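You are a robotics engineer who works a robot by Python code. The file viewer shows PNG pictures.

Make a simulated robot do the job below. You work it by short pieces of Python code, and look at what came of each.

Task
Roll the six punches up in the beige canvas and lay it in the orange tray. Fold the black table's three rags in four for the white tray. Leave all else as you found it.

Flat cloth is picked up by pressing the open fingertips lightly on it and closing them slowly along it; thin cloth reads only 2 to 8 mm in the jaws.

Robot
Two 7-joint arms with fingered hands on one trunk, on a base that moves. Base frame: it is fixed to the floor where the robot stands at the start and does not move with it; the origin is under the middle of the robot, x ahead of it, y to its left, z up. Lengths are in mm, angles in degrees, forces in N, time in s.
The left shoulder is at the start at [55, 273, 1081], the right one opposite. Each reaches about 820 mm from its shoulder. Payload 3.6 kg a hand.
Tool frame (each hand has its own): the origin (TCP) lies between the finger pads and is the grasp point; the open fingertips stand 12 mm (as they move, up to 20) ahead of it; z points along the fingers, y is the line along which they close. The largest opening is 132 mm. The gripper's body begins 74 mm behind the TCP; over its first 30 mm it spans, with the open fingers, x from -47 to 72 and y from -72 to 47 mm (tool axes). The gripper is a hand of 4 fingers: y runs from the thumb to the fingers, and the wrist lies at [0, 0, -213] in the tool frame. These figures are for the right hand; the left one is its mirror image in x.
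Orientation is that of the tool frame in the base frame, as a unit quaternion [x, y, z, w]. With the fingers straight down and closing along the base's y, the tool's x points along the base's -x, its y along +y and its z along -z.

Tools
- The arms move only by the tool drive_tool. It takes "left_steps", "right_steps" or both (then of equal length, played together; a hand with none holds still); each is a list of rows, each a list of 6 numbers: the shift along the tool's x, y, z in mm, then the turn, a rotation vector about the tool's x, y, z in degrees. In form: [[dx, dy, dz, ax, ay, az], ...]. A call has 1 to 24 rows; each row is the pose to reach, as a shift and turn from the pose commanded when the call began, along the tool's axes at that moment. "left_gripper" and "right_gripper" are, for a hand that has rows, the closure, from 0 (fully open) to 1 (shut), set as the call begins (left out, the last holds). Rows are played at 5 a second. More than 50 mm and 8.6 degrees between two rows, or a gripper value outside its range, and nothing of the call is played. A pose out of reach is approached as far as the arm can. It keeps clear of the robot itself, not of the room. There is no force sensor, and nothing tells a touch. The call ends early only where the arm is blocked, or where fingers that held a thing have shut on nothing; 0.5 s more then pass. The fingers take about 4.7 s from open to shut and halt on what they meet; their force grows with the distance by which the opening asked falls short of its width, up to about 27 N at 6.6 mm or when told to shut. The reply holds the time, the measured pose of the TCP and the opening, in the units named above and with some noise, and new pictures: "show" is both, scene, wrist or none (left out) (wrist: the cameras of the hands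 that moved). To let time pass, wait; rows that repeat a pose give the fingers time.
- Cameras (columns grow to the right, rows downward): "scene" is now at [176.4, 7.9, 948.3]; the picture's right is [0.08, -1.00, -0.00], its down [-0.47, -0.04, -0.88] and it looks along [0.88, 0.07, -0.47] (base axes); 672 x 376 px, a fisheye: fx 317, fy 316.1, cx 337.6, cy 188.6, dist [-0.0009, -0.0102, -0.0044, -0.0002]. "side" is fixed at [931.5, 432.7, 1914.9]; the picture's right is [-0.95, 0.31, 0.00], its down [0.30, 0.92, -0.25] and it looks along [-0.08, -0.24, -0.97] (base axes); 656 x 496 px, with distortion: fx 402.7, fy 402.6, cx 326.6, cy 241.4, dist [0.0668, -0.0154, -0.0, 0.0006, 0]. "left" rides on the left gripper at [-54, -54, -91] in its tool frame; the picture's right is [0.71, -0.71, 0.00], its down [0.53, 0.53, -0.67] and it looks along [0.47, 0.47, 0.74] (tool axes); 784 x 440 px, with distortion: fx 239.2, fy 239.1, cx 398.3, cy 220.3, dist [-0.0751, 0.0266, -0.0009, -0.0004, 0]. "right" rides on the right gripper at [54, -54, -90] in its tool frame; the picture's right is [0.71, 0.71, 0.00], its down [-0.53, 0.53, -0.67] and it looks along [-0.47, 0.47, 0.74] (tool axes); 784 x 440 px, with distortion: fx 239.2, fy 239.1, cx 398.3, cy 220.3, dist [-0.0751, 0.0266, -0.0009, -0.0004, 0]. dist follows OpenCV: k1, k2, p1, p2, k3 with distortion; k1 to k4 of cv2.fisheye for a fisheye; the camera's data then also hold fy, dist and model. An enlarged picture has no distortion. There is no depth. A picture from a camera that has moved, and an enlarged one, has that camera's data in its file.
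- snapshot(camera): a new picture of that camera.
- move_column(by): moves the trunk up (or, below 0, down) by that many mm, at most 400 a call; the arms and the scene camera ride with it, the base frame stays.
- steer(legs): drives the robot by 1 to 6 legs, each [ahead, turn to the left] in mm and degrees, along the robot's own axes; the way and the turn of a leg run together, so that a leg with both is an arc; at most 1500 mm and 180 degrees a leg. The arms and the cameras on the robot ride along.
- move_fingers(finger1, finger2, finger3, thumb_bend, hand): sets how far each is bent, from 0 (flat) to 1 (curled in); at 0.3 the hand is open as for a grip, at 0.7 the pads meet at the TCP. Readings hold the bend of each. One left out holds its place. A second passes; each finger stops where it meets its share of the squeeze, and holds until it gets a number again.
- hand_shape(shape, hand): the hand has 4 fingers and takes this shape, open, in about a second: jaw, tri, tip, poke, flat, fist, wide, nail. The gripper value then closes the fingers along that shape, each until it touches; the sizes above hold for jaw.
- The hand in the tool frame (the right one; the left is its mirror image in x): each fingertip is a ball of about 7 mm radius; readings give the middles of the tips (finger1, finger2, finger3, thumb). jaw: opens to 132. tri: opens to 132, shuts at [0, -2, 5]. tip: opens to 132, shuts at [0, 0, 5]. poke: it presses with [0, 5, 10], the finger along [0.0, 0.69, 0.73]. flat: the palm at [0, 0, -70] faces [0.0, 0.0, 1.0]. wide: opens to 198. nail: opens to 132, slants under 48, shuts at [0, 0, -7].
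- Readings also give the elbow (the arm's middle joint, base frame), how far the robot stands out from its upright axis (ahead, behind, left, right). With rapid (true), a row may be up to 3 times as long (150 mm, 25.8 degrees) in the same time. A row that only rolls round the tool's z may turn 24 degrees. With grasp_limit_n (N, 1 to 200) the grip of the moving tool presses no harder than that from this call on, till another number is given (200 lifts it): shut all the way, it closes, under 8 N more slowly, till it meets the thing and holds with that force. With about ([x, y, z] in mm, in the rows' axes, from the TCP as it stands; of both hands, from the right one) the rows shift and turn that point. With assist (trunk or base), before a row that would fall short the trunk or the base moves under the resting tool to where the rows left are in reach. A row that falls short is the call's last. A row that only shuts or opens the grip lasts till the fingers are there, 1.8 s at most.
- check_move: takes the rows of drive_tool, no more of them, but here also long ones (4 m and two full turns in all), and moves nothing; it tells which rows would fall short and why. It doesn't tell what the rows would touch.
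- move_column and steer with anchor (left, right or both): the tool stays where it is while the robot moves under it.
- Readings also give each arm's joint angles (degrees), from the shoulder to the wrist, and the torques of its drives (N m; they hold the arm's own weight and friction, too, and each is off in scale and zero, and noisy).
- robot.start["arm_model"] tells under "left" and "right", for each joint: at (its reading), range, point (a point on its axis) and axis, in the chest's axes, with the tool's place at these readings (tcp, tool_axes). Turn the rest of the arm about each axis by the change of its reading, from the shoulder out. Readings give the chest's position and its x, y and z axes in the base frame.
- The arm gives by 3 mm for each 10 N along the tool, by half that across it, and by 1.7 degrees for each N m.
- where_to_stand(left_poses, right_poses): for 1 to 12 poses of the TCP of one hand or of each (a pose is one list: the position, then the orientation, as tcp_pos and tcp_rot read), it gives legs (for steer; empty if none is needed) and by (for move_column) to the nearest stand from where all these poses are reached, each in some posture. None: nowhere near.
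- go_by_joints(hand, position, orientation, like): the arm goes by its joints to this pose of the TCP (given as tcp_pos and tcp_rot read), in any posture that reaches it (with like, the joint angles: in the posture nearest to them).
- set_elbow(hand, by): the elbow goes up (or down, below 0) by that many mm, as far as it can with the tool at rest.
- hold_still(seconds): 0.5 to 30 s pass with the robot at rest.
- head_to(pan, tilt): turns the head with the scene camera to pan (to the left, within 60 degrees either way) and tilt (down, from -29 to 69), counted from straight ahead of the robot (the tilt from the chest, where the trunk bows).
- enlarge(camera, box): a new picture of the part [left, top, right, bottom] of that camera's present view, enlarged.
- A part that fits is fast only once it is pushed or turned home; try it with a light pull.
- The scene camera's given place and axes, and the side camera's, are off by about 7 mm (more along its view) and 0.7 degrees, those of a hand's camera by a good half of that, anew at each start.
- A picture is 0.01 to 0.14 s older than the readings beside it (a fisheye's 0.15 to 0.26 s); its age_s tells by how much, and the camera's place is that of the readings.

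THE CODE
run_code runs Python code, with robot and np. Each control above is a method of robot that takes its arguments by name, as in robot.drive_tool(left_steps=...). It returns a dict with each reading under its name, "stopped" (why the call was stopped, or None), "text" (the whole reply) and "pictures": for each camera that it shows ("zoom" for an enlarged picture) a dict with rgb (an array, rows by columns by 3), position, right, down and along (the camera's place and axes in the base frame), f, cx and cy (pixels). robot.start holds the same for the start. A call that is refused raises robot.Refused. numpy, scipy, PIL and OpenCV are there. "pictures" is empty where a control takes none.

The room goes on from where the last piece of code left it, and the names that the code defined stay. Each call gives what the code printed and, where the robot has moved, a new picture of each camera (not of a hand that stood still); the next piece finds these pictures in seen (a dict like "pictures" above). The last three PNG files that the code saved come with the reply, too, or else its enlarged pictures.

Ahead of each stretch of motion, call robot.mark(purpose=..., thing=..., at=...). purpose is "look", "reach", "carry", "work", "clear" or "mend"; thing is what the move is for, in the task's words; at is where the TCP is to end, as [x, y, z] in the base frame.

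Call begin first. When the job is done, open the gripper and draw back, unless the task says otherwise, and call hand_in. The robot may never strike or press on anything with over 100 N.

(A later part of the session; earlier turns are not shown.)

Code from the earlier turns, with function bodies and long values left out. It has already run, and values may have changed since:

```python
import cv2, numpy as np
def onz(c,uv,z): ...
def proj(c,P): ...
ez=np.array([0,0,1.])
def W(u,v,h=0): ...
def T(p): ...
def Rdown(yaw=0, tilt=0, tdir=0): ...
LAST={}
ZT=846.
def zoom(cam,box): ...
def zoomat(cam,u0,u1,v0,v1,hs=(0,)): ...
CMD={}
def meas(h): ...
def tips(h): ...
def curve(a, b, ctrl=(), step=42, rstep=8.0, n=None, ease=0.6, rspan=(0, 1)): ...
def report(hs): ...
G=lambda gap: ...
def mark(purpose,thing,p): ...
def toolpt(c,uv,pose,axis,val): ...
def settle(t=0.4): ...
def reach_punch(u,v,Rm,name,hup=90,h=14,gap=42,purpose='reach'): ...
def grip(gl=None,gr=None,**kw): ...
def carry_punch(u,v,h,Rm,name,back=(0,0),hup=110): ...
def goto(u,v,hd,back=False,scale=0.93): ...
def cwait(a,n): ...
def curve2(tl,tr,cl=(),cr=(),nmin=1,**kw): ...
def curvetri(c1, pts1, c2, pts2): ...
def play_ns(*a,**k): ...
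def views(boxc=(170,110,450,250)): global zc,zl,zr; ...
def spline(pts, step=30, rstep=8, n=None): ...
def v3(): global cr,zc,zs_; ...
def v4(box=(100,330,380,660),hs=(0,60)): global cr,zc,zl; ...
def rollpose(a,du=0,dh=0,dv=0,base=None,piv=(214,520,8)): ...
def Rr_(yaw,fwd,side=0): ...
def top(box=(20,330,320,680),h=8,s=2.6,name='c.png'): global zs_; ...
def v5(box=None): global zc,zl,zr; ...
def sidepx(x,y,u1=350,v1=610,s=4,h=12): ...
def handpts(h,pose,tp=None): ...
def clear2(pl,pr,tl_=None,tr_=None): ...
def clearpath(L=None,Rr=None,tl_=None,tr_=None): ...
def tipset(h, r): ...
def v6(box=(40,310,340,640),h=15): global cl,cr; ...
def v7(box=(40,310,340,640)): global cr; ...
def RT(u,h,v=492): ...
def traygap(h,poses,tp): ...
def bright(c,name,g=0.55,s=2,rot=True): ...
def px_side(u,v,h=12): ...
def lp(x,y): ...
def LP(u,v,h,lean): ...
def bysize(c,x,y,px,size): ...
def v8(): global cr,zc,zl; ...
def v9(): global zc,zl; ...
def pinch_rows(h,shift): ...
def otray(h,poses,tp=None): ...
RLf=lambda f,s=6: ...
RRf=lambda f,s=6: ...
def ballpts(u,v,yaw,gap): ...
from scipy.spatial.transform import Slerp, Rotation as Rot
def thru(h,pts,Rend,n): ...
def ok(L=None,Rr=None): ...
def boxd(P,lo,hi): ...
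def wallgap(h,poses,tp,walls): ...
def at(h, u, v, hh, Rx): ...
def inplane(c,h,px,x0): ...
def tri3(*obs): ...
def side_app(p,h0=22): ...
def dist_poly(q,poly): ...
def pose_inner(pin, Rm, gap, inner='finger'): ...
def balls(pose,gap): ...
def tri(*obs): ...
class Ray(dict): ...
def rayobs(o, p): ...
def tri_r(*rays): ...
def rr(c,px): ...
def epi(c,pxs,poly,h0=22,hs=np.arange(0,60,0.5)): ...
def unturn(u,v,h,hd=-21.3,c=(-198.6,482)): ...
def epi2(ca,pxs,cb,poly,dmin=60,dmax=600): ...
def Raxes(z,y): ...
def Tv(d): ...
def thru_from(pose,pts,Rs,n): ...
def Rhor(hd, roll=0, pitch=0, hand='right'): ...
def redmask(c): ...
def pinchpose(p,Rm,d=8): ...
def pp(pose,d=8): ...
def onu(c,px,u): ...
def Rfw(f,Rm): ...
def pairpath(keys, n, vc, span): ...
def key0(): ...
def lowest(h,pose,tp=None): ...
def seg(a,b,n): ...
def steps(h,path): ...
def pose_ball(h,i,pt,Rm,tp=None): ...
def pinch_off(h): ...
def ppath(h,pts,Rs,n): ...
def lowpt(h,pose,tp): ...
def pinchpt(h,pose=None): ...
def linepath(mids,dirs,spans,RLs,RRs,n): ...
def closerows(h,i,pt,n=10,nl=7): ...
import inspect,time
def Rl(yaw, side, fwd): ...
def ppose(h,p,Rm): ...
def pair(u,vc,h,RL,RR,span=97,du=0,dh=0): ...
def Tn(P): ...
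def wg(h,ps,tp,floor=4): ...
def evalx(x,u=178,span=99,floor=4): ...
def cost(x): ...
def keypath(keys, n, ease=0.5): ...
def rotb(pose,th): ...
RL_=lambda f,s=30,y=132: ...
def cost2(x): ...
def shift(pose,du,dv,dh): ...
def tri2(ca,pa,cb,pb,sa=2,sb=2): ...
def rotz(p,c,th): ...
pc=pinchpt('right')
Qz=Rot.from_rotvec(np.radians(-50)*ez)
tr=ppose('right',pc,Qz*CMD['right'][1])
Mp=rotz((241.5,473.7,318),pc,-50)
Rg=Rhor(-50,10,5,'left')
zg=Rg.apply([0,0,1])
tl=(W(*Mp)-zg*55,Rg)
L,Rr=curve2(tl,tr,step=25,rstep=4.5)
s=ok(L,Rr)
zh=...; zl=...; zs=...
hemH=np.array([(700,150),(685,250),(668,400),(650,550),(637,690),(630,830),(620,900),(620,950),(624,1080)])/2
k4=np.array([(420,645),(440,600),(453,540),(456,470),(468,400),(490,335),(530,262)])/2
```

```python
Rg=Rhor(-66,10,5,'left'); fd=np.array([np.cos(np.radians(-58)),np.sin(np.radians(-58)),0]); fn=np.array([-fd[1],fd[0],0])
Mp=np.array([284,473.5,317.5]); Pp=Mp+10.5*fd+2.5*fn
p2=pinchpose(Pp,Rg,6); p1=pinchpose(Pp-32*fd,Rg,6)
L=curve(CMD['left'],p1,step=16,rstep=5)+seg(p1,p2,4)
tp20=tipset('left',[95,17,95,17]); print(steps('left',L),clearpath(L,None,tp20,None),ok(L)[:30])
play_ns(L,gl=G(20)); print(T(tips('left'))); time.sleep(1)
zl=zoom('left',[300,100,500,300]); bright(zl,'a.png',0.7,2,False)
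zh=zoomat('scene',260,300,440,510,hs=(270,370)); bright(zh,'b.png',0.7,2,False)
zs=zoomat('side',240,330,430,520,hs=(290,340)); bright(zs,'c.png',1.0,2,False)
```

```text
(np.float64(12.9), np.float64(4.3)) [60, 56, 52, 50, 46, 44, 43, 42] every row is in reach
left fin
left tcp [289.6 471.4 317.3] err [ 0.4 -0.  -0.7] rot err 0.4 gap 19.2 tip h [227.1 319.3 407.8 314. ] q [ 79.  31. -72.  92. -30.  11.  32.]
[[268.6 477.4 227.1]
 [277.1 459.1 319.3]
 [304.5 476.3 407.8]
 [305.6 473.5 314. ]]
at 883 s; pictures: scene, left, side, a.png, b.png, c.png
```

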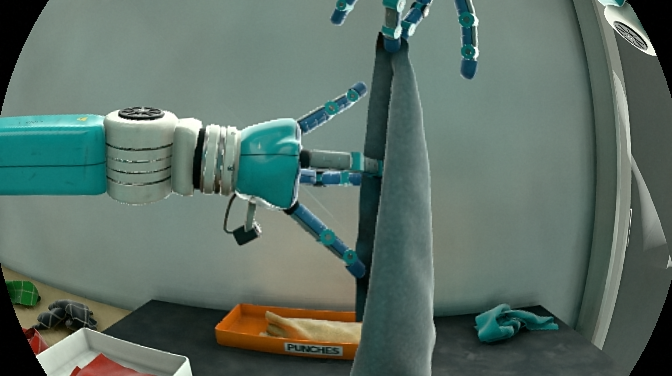

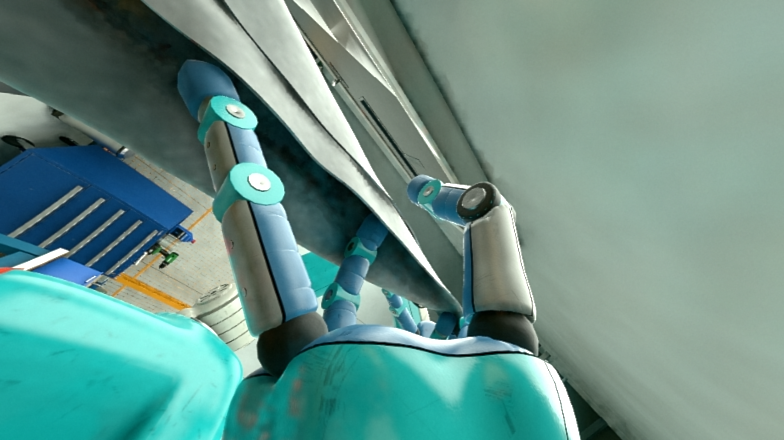

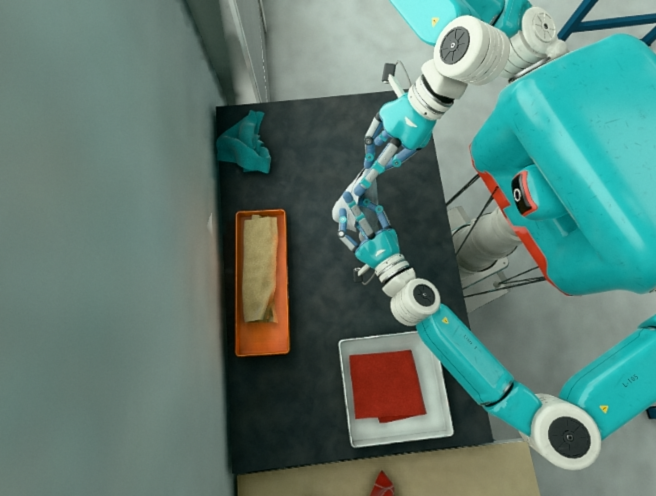

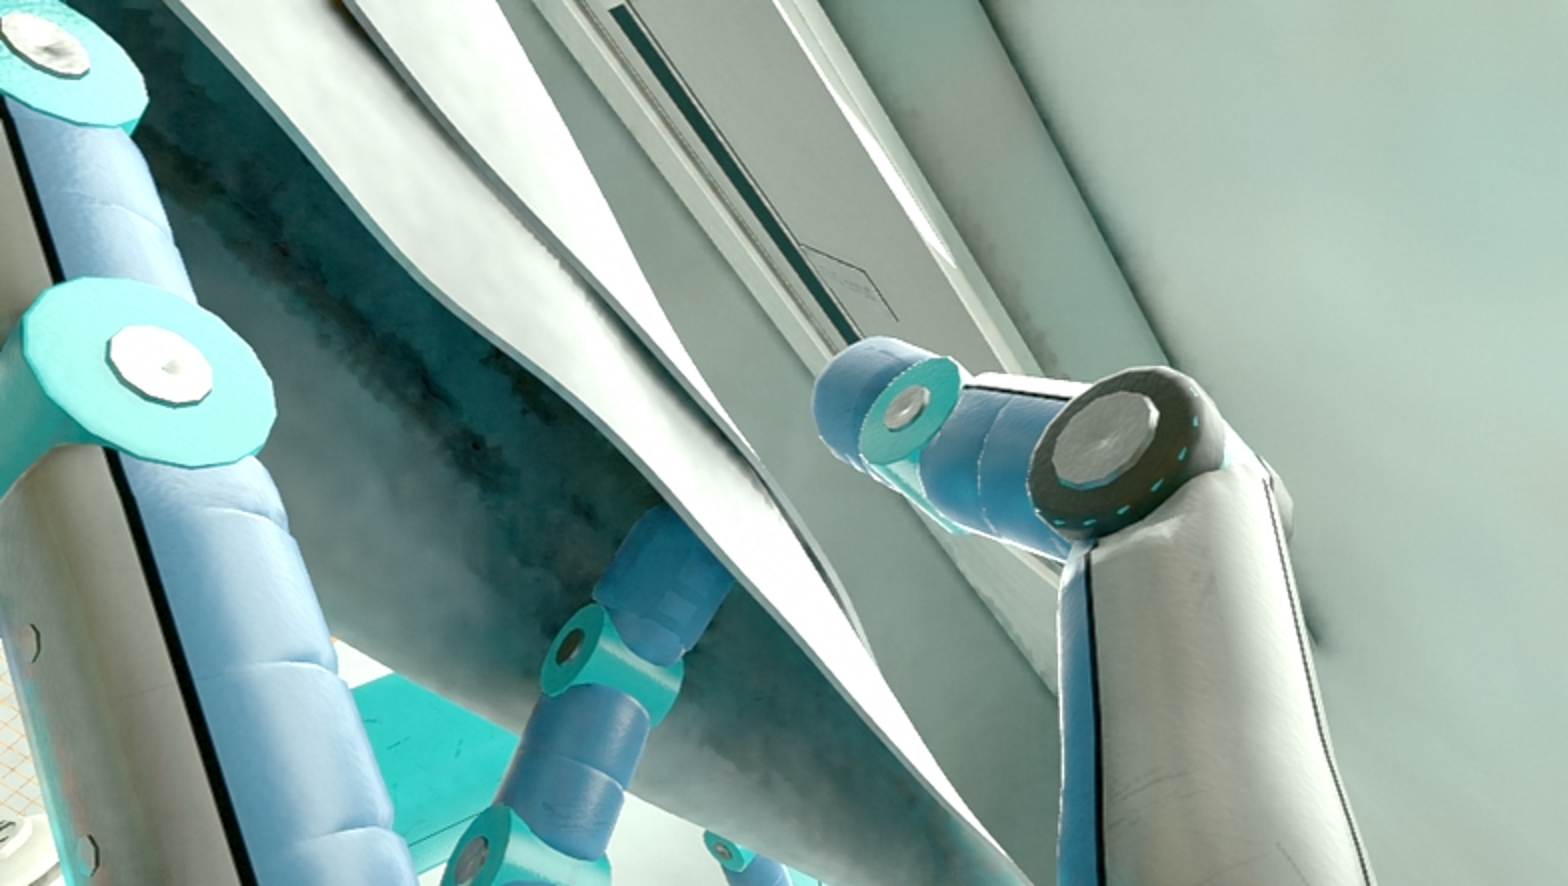

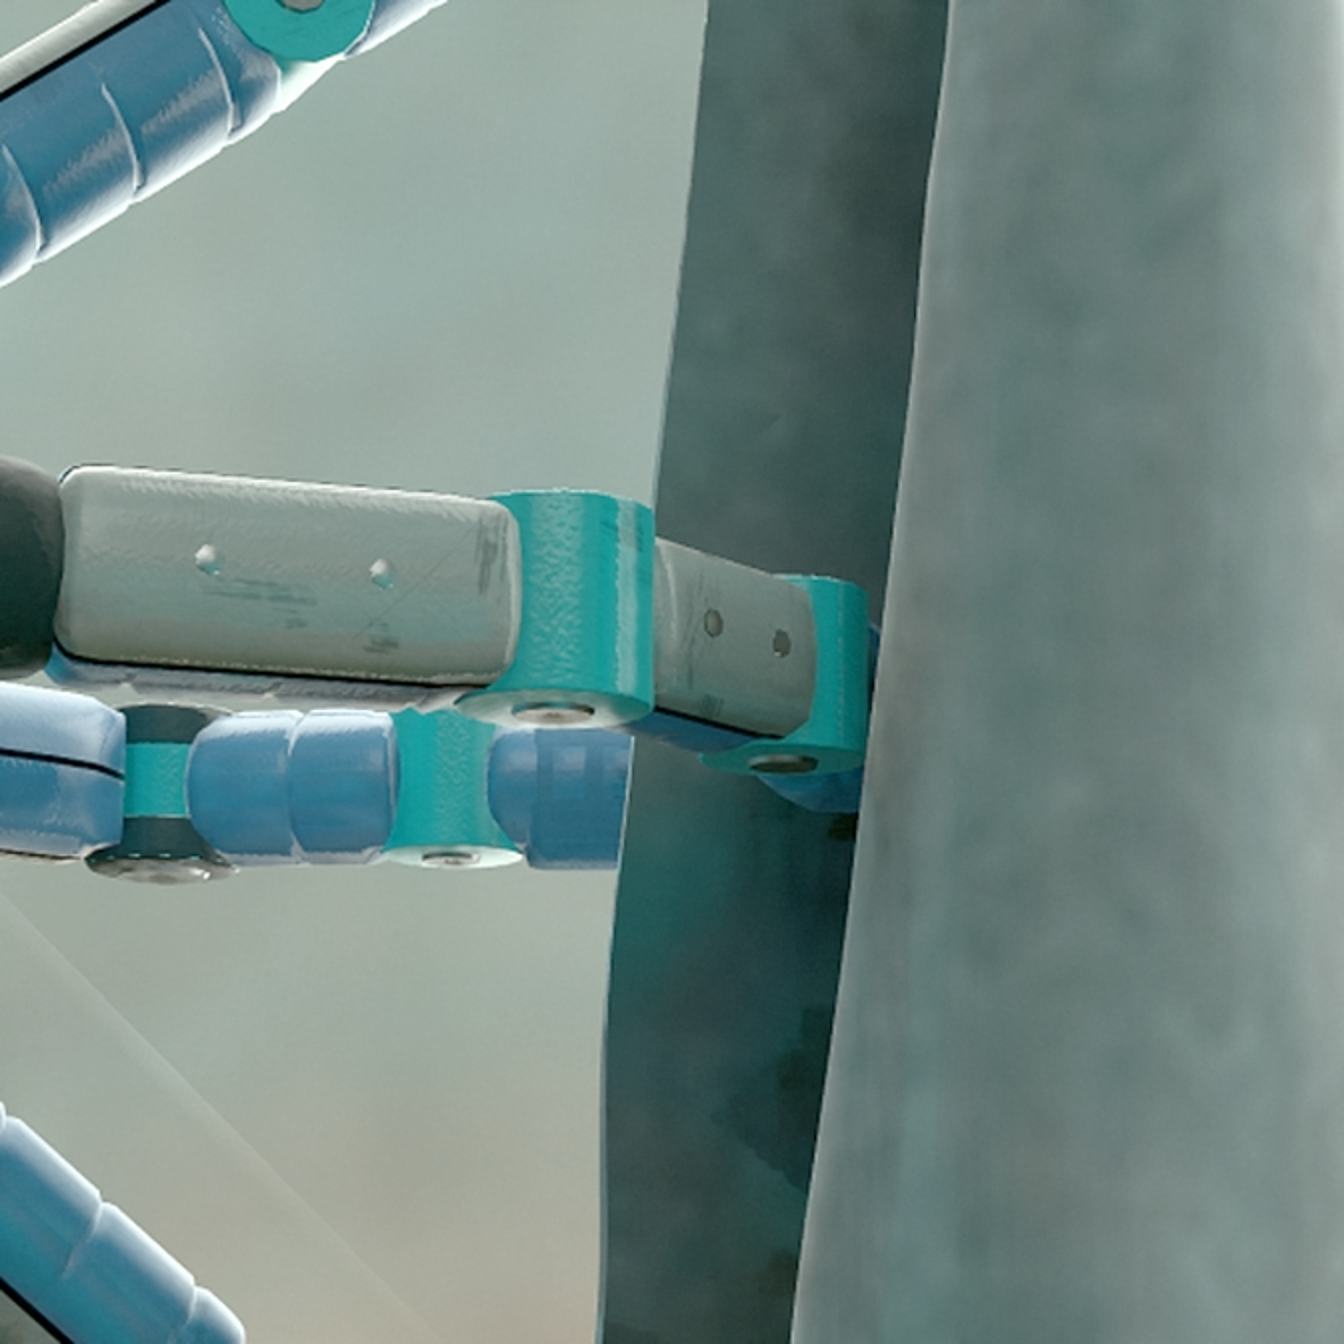

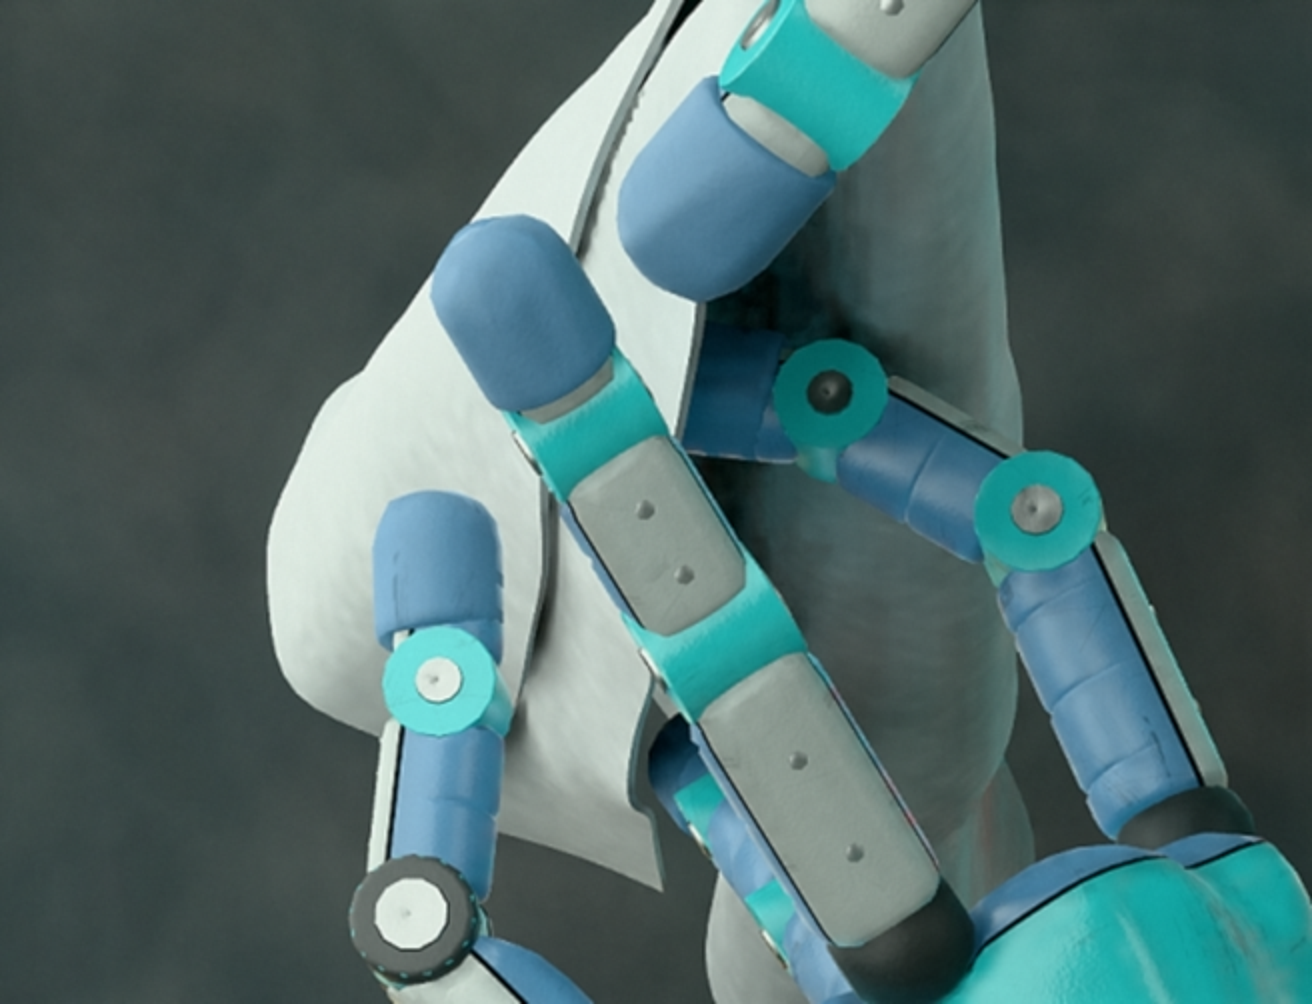

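```python
def epi3(ca,px,cb,poly,dmin=60,dmax=600):
    o,d=rr(ca,px); ts=np.arange(dmin,dmax,0.5); P=o+ts[:,None]*d; q=proj(cb,P); e=[dist_poly(x,np.array(poly,float)) for x in q]; i=int(np.argmin(e)); return P[i],e[i]
def intool(h,P): p,Rm=meas(h); return np.round(Rm.inv().apply(P-p),1)
hemH=np.array([(708,0),(680,280),(655,520),(625,760),(608,950),(602,1340)])/2
for px in ((450,310),(560,390),(660,495),(740,580),(860,715)):
    P,e=epi3(zl,np.array(px)/2,zh,hemH,60,300); print(T(P),round(e,1),intool('left',P))
k4=np.array([(660,0),(610,140),(575,250),(550,480),(540,600),(515,720)])/2
for px in ((560,265),(690,395),(760,470),(830,580)):
    P,e=epi3(zl,np.array(px)/2,zs,k4,60,300); print('K4',T(P),round(e,1),intool('left',P))
```

```text
[278.1 478.7 275.6] 0.8 [-43.2  -0.2  -7.6]
[280.6 478.5 287.9] 1.3 [-30.7  -0.1  -7.5]
[280.9 478.  303.4] 0.7 [-15.4   2.5  -8.3]
[281.1 476.8 318.2] 0.9 [-0.8  5.5 -8.6]
[280.6 473.5 346.9] 0.6 [27.3 12.3 -8.3]
K4 [288.  445.1 284.9] 0.0 [-31.9   6.8  26.1]
K4 [290.1 451.9 306.4] 0.1 [-10.4   5.8  18.9]
K4 [290.9 453.3 320.3] 0.2 [ 3.4  6.9 16.6]
K4 [288.5 446.2 345.5] 0.2 [27.6 16.5 19.9]
at 883 s; pictures: none, as the robot has not moved
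```

```python
p,Rm=CMD['left']; d=Rm.apply([0,3,-2.2])
play_ns([(p+d*min(1,(k+1)/3),Rm) for k in range(7)],gl=1); print(np.round(LAST['left_fingertips'],1),pinchpt('left'),pinchpt('right'),np.linalg.norm(pinchpt('left')-pinchpt('right')))
zl=zoom('left',[300,100,500,300]); bright(zl,'a.png',1.0,2,False)
zs=zoomat('side',240,330,430,520,hs=(290,340)); bright(zs,'c.png',1.0,2,False)
```

```text
left tcp [286.1 472.  318.5] err [ 0.4 -0.1 -0.2] rot err 0.4 gap 0.0 tip h [233.1 317.4 404.1 317.4] q [ 79.  31. -72.  93. -30.  10.  32.]
[[-87.2  -0.4  -2. ]
 [ -0.7   2.    8.3]
 [ 87.1   0.   -2.6]
 [  0.4  -4.3   7.7]] [289.9 465.3 317.7] [263.  451.6 444.9] 130.72281695733716
at 886 s; pictures: scene, left, side, a.png, c.png
```

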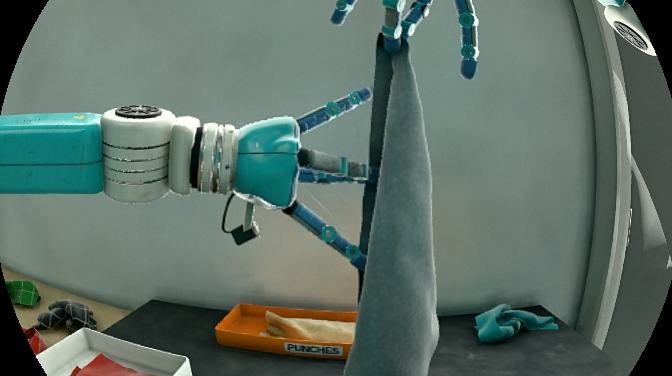

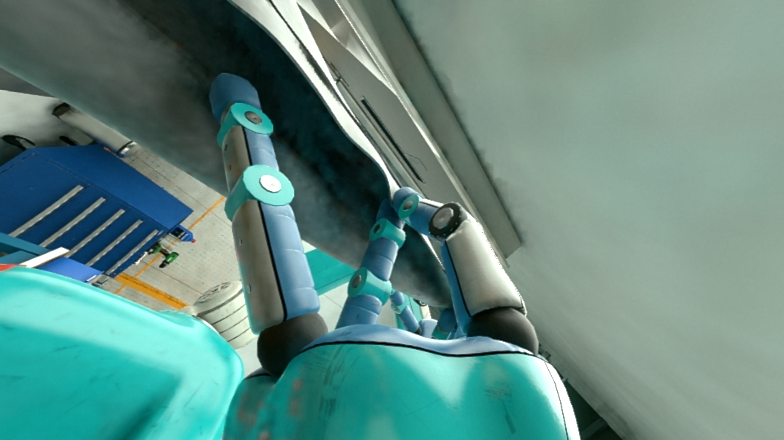

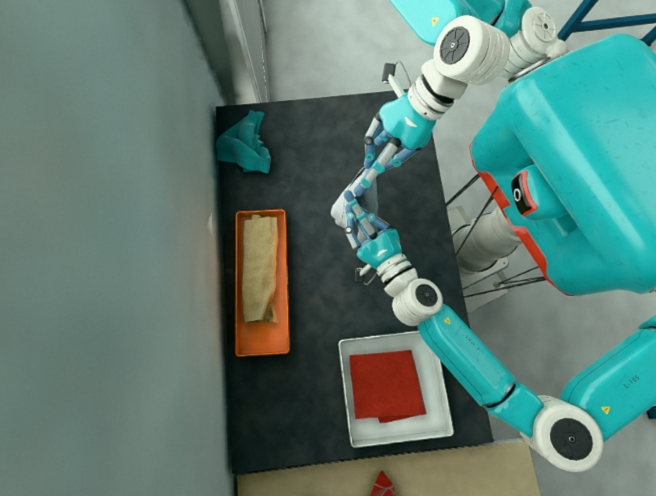

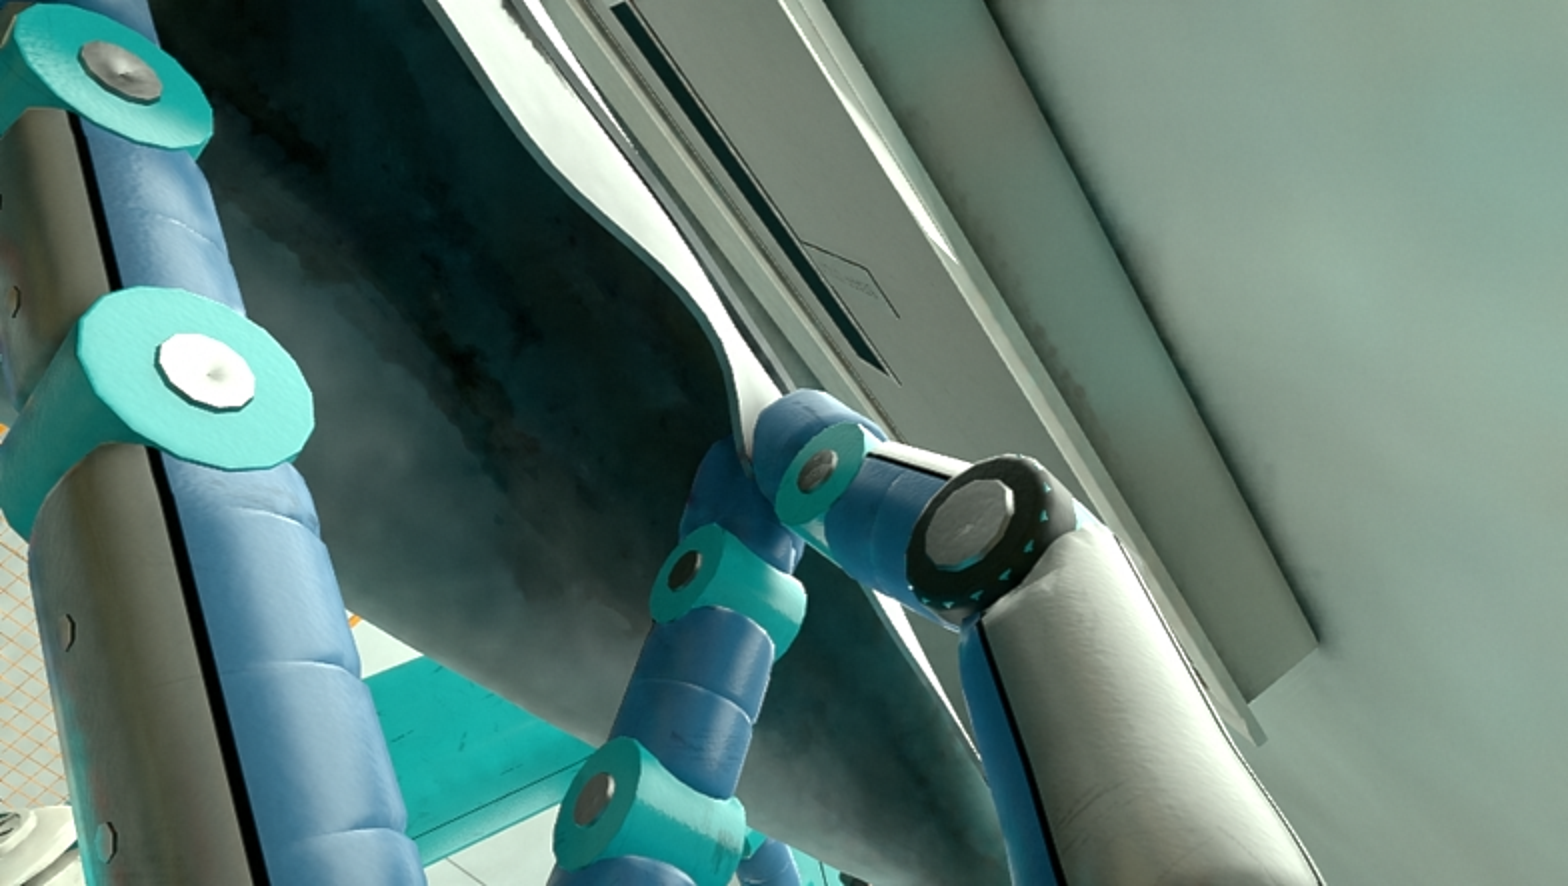

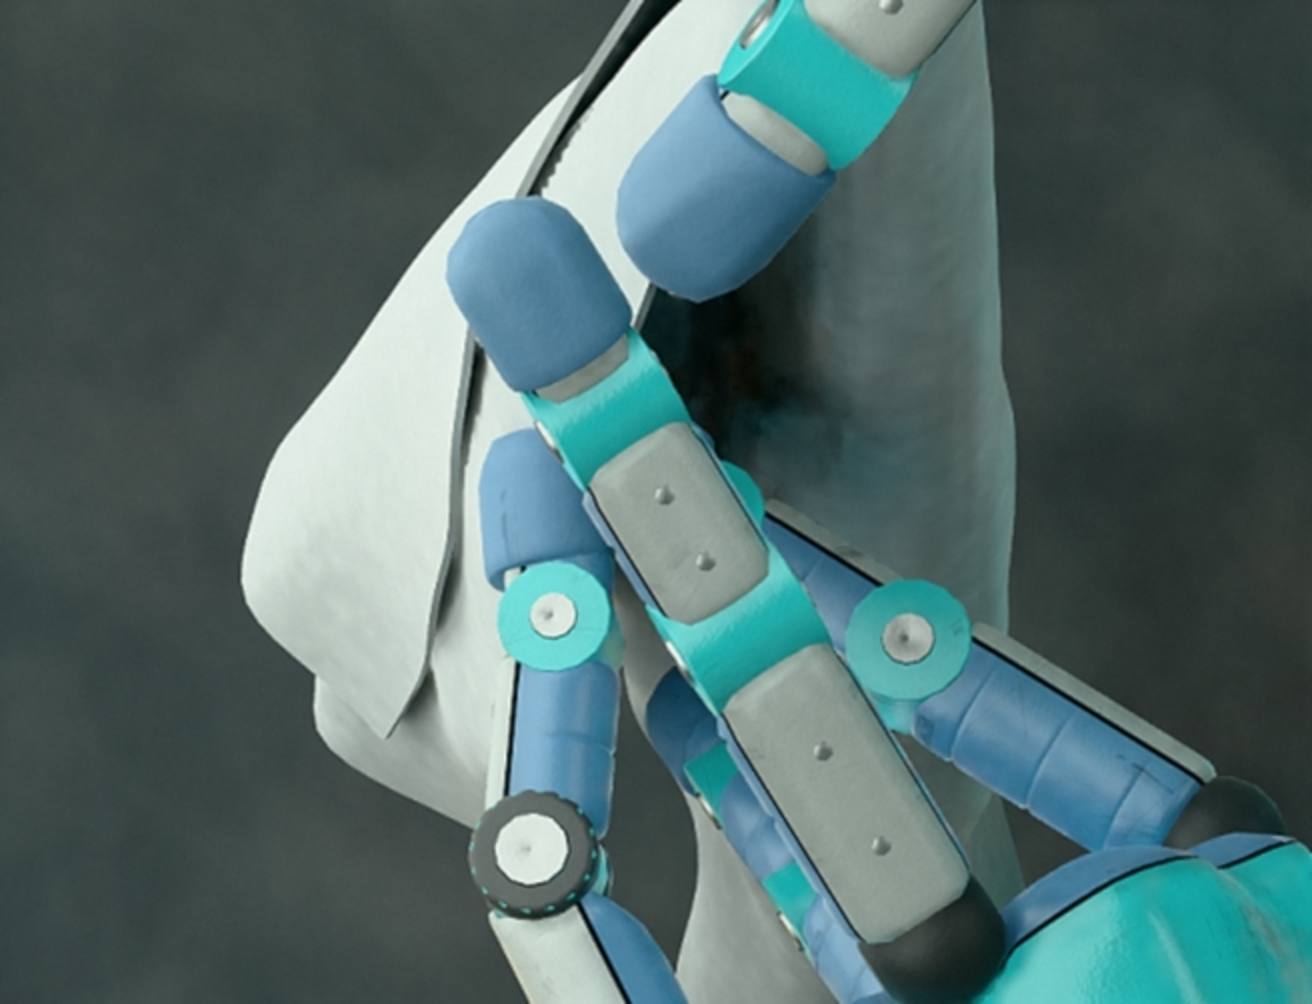

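```python
RL1=Rdown(122,28,-45); RR1=Rdown(108,52,95)
a0,b0=pinchpt('left'),pinchpt('right')
hd=np.radians(105); d1=np.array([np.cos(hd),np.sin(hd),0])
SL=Slerp([0,1],Rot.concatenate([CMD['left'][1],RL1])); SR=Slerp([0,1],Rot.concatenate([CMD['right'][1],RR1]))
best=[]
for fl in (0.25,0.4,0.55):
  for fr in (0.3,0.5,0.7,0.9):
    L,Rr=linepath([(272,462,392),(265,470,395)],[(0.0,0.75,-0.66),d1],[126,124],[SL(fl),RL1],[SR(fr),RR1],16)
    best.append((min(clearpath(L,Rr)),fl,fr,steps('left',L),steps('right',Rr)))
best.sort(key=lambda x:-x[0]); print(best[:4])
_,fl,fr,_,_=best[0]
L,Rr=linepath([(272,462,392),(265,470,395)],[(0.0,0.75,-0.66),d1],[126,124],[SL(fl),RL1],[SR(fr),RR1],16); print(clearpath(L,Rr)); s=ok(L,Rr); print(s[:300])
```

```text
[(9, 0.25, 0.3, (np.float64(8.4), np.float64(6.8)), (np.float64(6.2), np.float64(6.2))), (9, 0.25, 0.5, (np.float64(8.4), np.float64(6.8)), (np.float64(6.1), np.float64(4.4))), (9, 0.25, 0.7, (np.float64(8.4), np.float64(6.8)), (np.float64(6.0), np.float64(5.9))), (9, 0.25, 0.9, (np.float64(8.4), np.float64(6.8)), (np.float64(5.9), np.float64(7.6)))]
[44, 46, 48, 51, 52, 47, 42, 37, 32, 27, 23, 20, 16, 13, 11, 9]
every row is in reach
left fingertips at the last pose, as now bent (base frame): [[745.0, 349.0, 1209.0], [769.0, 274.0, 1241.0], [793.0, 206.0, 1287.0], [775.0, 277.0, 1242.0]]
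right fingertips at the last pose, as now bent (base frame): [[794.0, 102.0, 1186.0], [776.0, 152.0, 1240.0], [771.0, 196
at 886 s; pictures: scene, side
```

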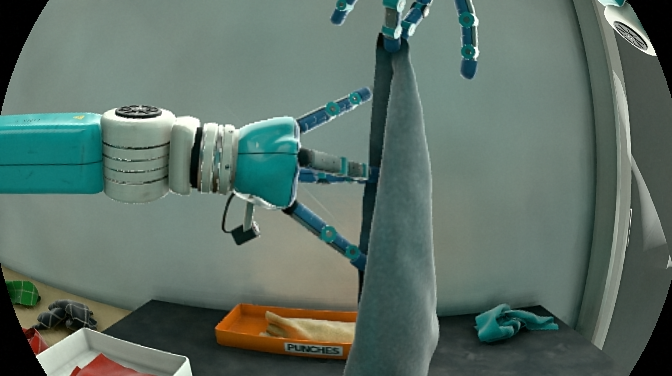

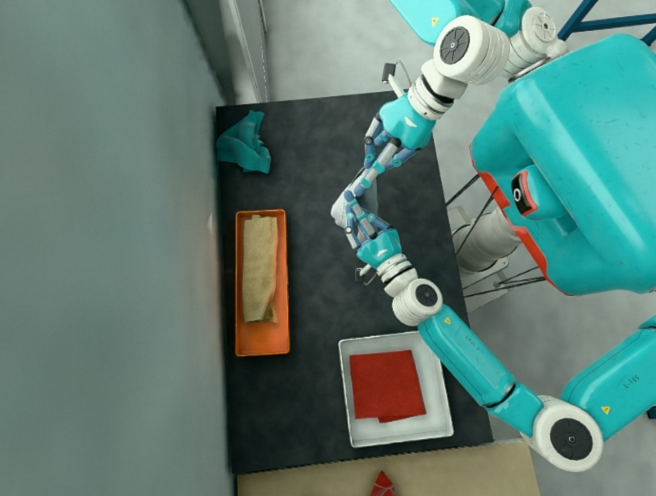

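```python
best=[]
for yl in (135,145,155):
  for lr in (55,65):
    for yr in (105,115):
      RL1=Rdown(yl,24,-30); RR1=Rdown(yr,lr,100)
      SL=Slerp([0,1],Rot.concatenate([CMD['left'][1],RL1])); SR=Slerp([0,1],Rot.concatenate([CMD['right'][1],RR1]))
      L,Rr=linepath([(272,462,392),(265,470,395)],[(0.0,0.75,-0.66),d1],[126,124],[SL(0.35),RL1],[SR(0.55),RR1],16)
      best.append((min(clearpath(L,Rr)),yl,lr,yr,steps('left',L),steps('right',Rr)))
for b_ in best: print(b_)
RL1=Rdown(145,24,-30); RR1=Rdown(112,60,100)
SL=Slerp([0,1],Rot.concatenate([CMD['left'][1],RL1])); SR=Slerp([0,1],Rot.concatenate([CMD['right'][1],RR1]))
L,Rr=linepath([(272,462,392),(265,470,395)],[(0.0,0.75,-0.66),d1],[126,124],[SL(0.35),RL1],[SR(0.55),RR1],16); cp=clearpath(L,Rr); s=ok(L,Rr); print(cp,s[:100])
if s.startswith('every') and min(cp)>=22:
    mark('work','grey rag: fold in half',L[-1][0]); play_ns(L,Rr); time.sleep(2)
    zh=zoomat('scene',240,290,380,580,hs=(50,420)); bright(zh,'b.png',0.7,2,False)
    zs=zoomat('side',190,340,380,580,hs=(100,400)); bright(zs,'c.png',1.0,2,False)
```

```text
(21, 135, 55, 105, (np.float64(8.3), np.float64(6.5)), (np.float64(6.1), np.float64(4.8)))
(30, 135, 55, 115, (np.float64(8.3), np.float64(6.5)), (np.float64(6.0), np.float64(5.2)))
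(32, 135, 65, 105, (np.float64(8.3), np.float64(6.5)), (np.float64(6.2), np.float64(5.2)))
(39, 135, 65, 115, (np.float64(8.3), np.float64(6.5)), (np.float64(6.1), np.float64(5.6)))
(34, 145, 55, 105, (np.float64(8.3), np.float64(6.5)), (np.float64(6.1), np.float64(4.8)))
(42, 145, 55, 115, (np.float64(8.3), np.float64(6.5)), (np.float64(6.0), np.float64(5.2)))
(44, 145, 65, 105, (np.float64(8.3), np.float64(6.5)), (np.float64(6.2), np.float64(5.2)))
(44, 145, 65, 115, (np.float64(8.3), np.float64(6.5)), (np.float64(6.1), np.float64(5.6)))
(45, 155, 55, 105, (np.float64(8.3), np.float64(6.7)), (np.float64(6.1), np.float64(4.8)))
(45, 155, 55, 115, (np.float64(8.3), np.float64(6.7)), (np.float64(6.0), np.float64(5.2)))
(45, 155, 65, 105, (np.float64(8.3), np.float64(6.7)), (np.float64(6.2), np.float64(5.2)))
(45, 155, 65, 115, (np.float64(8.3), np.float64(6.7)), (np.float64(6.1), np.float64(5.6)))
[44, 46, 49, 52, 55, 58, 56, 54, 54, 52, 51, 49, 47, 46, 45, 44] every row is in reach
left fingertips at the last pose, as now bent (base frame): [[716.0, 333.0, 12
left tcp [246.2 530.5 402.3] err [ 0.6 -0.  -0. ] rot err 0.3 gap 0.0 tip h [368.2 394.4 437.4 395.6] q [ 152.   24. -125.   83.  -16.   47.   86.]
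right tcp [285.7 404.8 398.6] err [-0.6 -0.6 -0.4] rot err 0.3 gap 0.0 tip h [333.2 393.8 460.5 395.5] q [  58.   80.  -32.  109.  134.  -61. -140.]
at 894 s; pictures: scene, right, left, side, b.png, c.png
```

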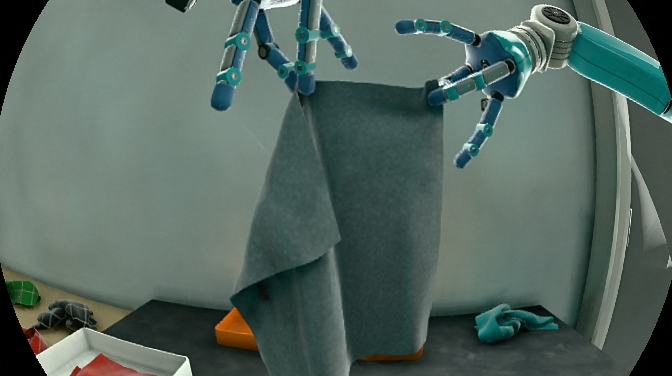

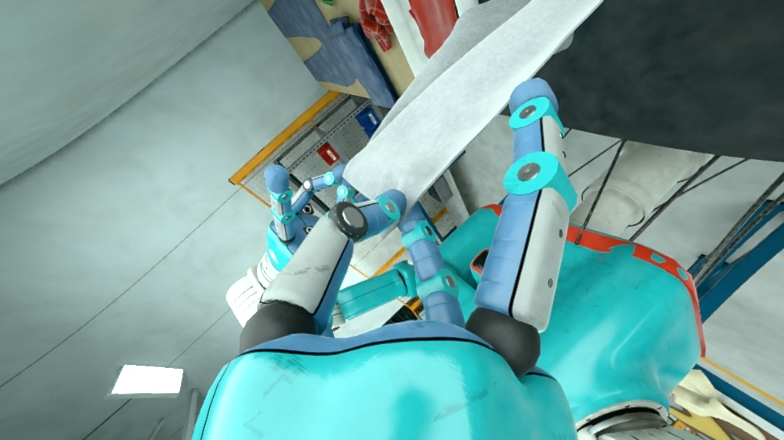

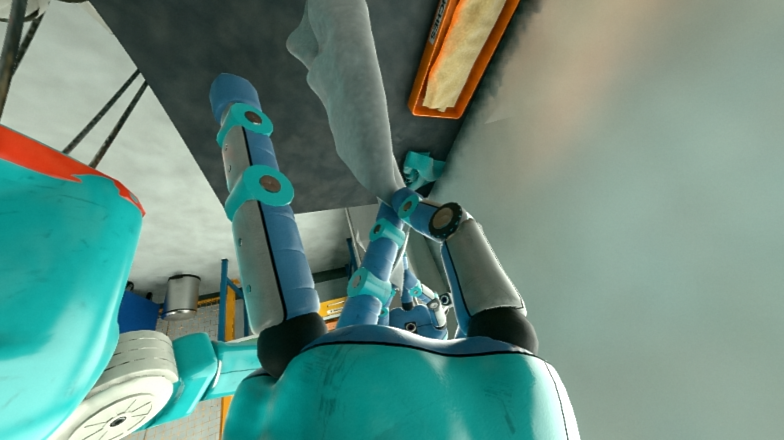

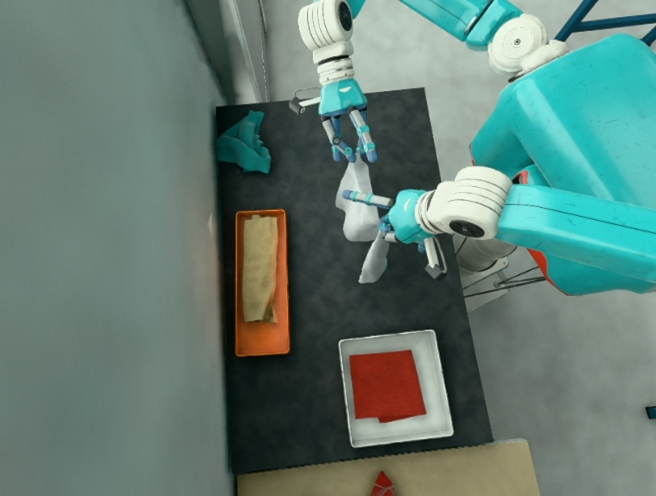

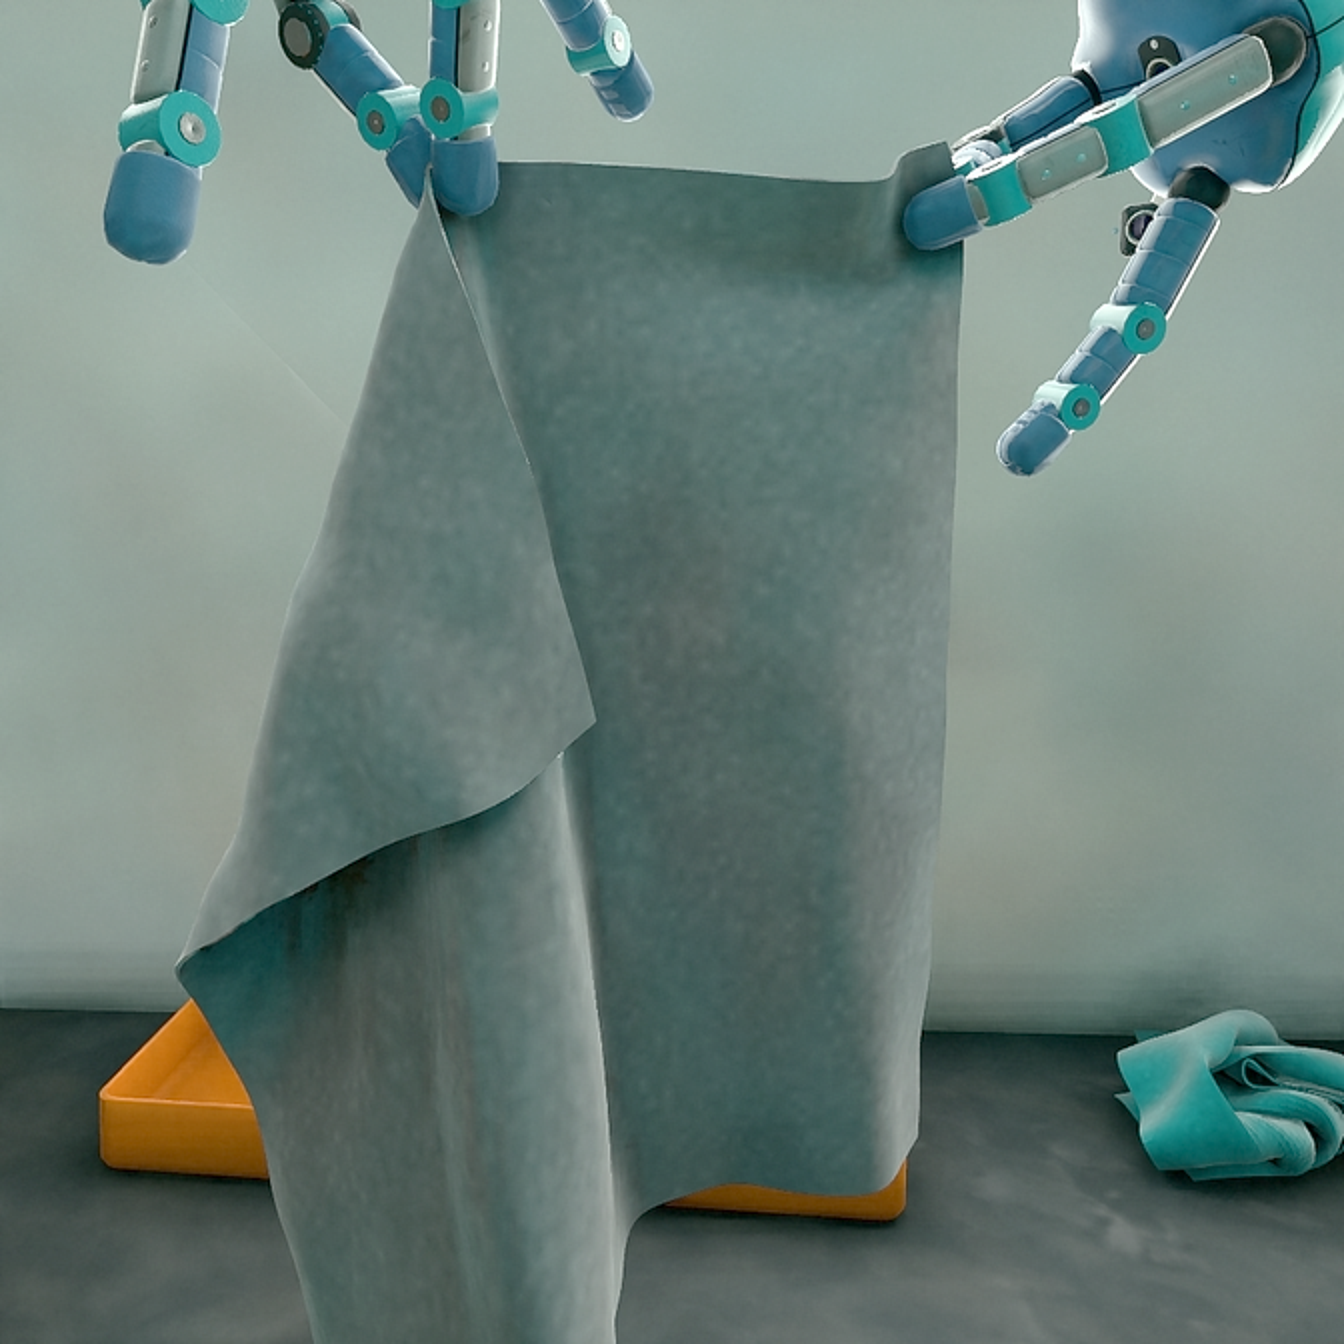

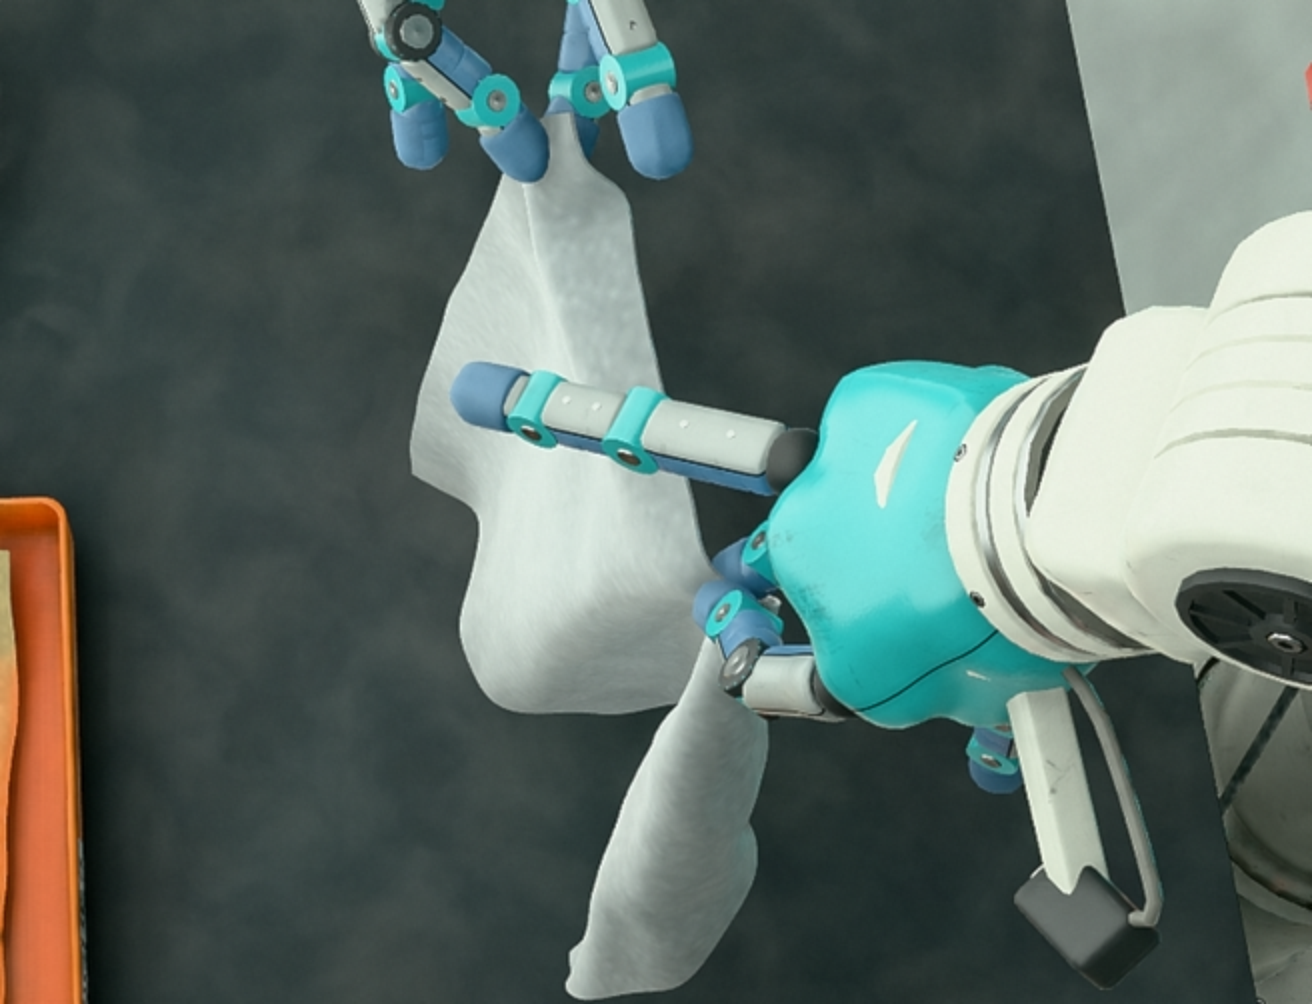

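```python
print(T(LAST['left_elbow']),T(LAST['right_elbow']),pinchpt('left'),pinchpt('right'))
zr=zoom('right',[330,0,620,230]); bright(zr,'a.png',1.1,2,False)
zl=zoom('left',[250,0,480,230]); bright(zl,'b.png',0.9,2,False)
o,d=rr(zh,(595/2,720/2)); pl=W(*pinchpt('left'))-ez*3
for t in range(200,300,10): print(t,T(o+t*d),round(np.linalg.norm(o+t*d-pl)),proj(zr,[o+t*d])[0].round()*2,proj(zl,[o+t*d])[0].round()*2)
```

```text
[-77.6 708.2 665.1] [174.3  -7.4 400.8] [249.  529.9 395. ] [282.4 410.3 395. ]
200 [176.3 491.8 275.5] 142 [804. 620.] [406. 512.]
210 [186.1 492.1 273.5] 139 [800. 592.] [454. 506.]
220 [195.9 492.3 271.4] 137 [798. 560.] [500. 500.]
230 [205.6 492.6 269.3] 135 [796. 530.] [546. 492.]
240 [215.4 492.8 267.2] 134 [792. 496.] [588. 486.]
250 [225.2 493.  265.2] 134 [788. 460.] [630. 480.]
260 [235.  493.3 263.1] 135 [786. 422.] [670. 476.]
270 [244.8 493.5 261. ] 136 [782. 382.] [708. 470.]
280 [254.5 493.8 259. ] 138 [778. 340.] [744. 464.]
290 [264.3 494.  256.9] 141 [774. 296.] [780. 460.]
at 894 s; pictures: a.png, b.png
```

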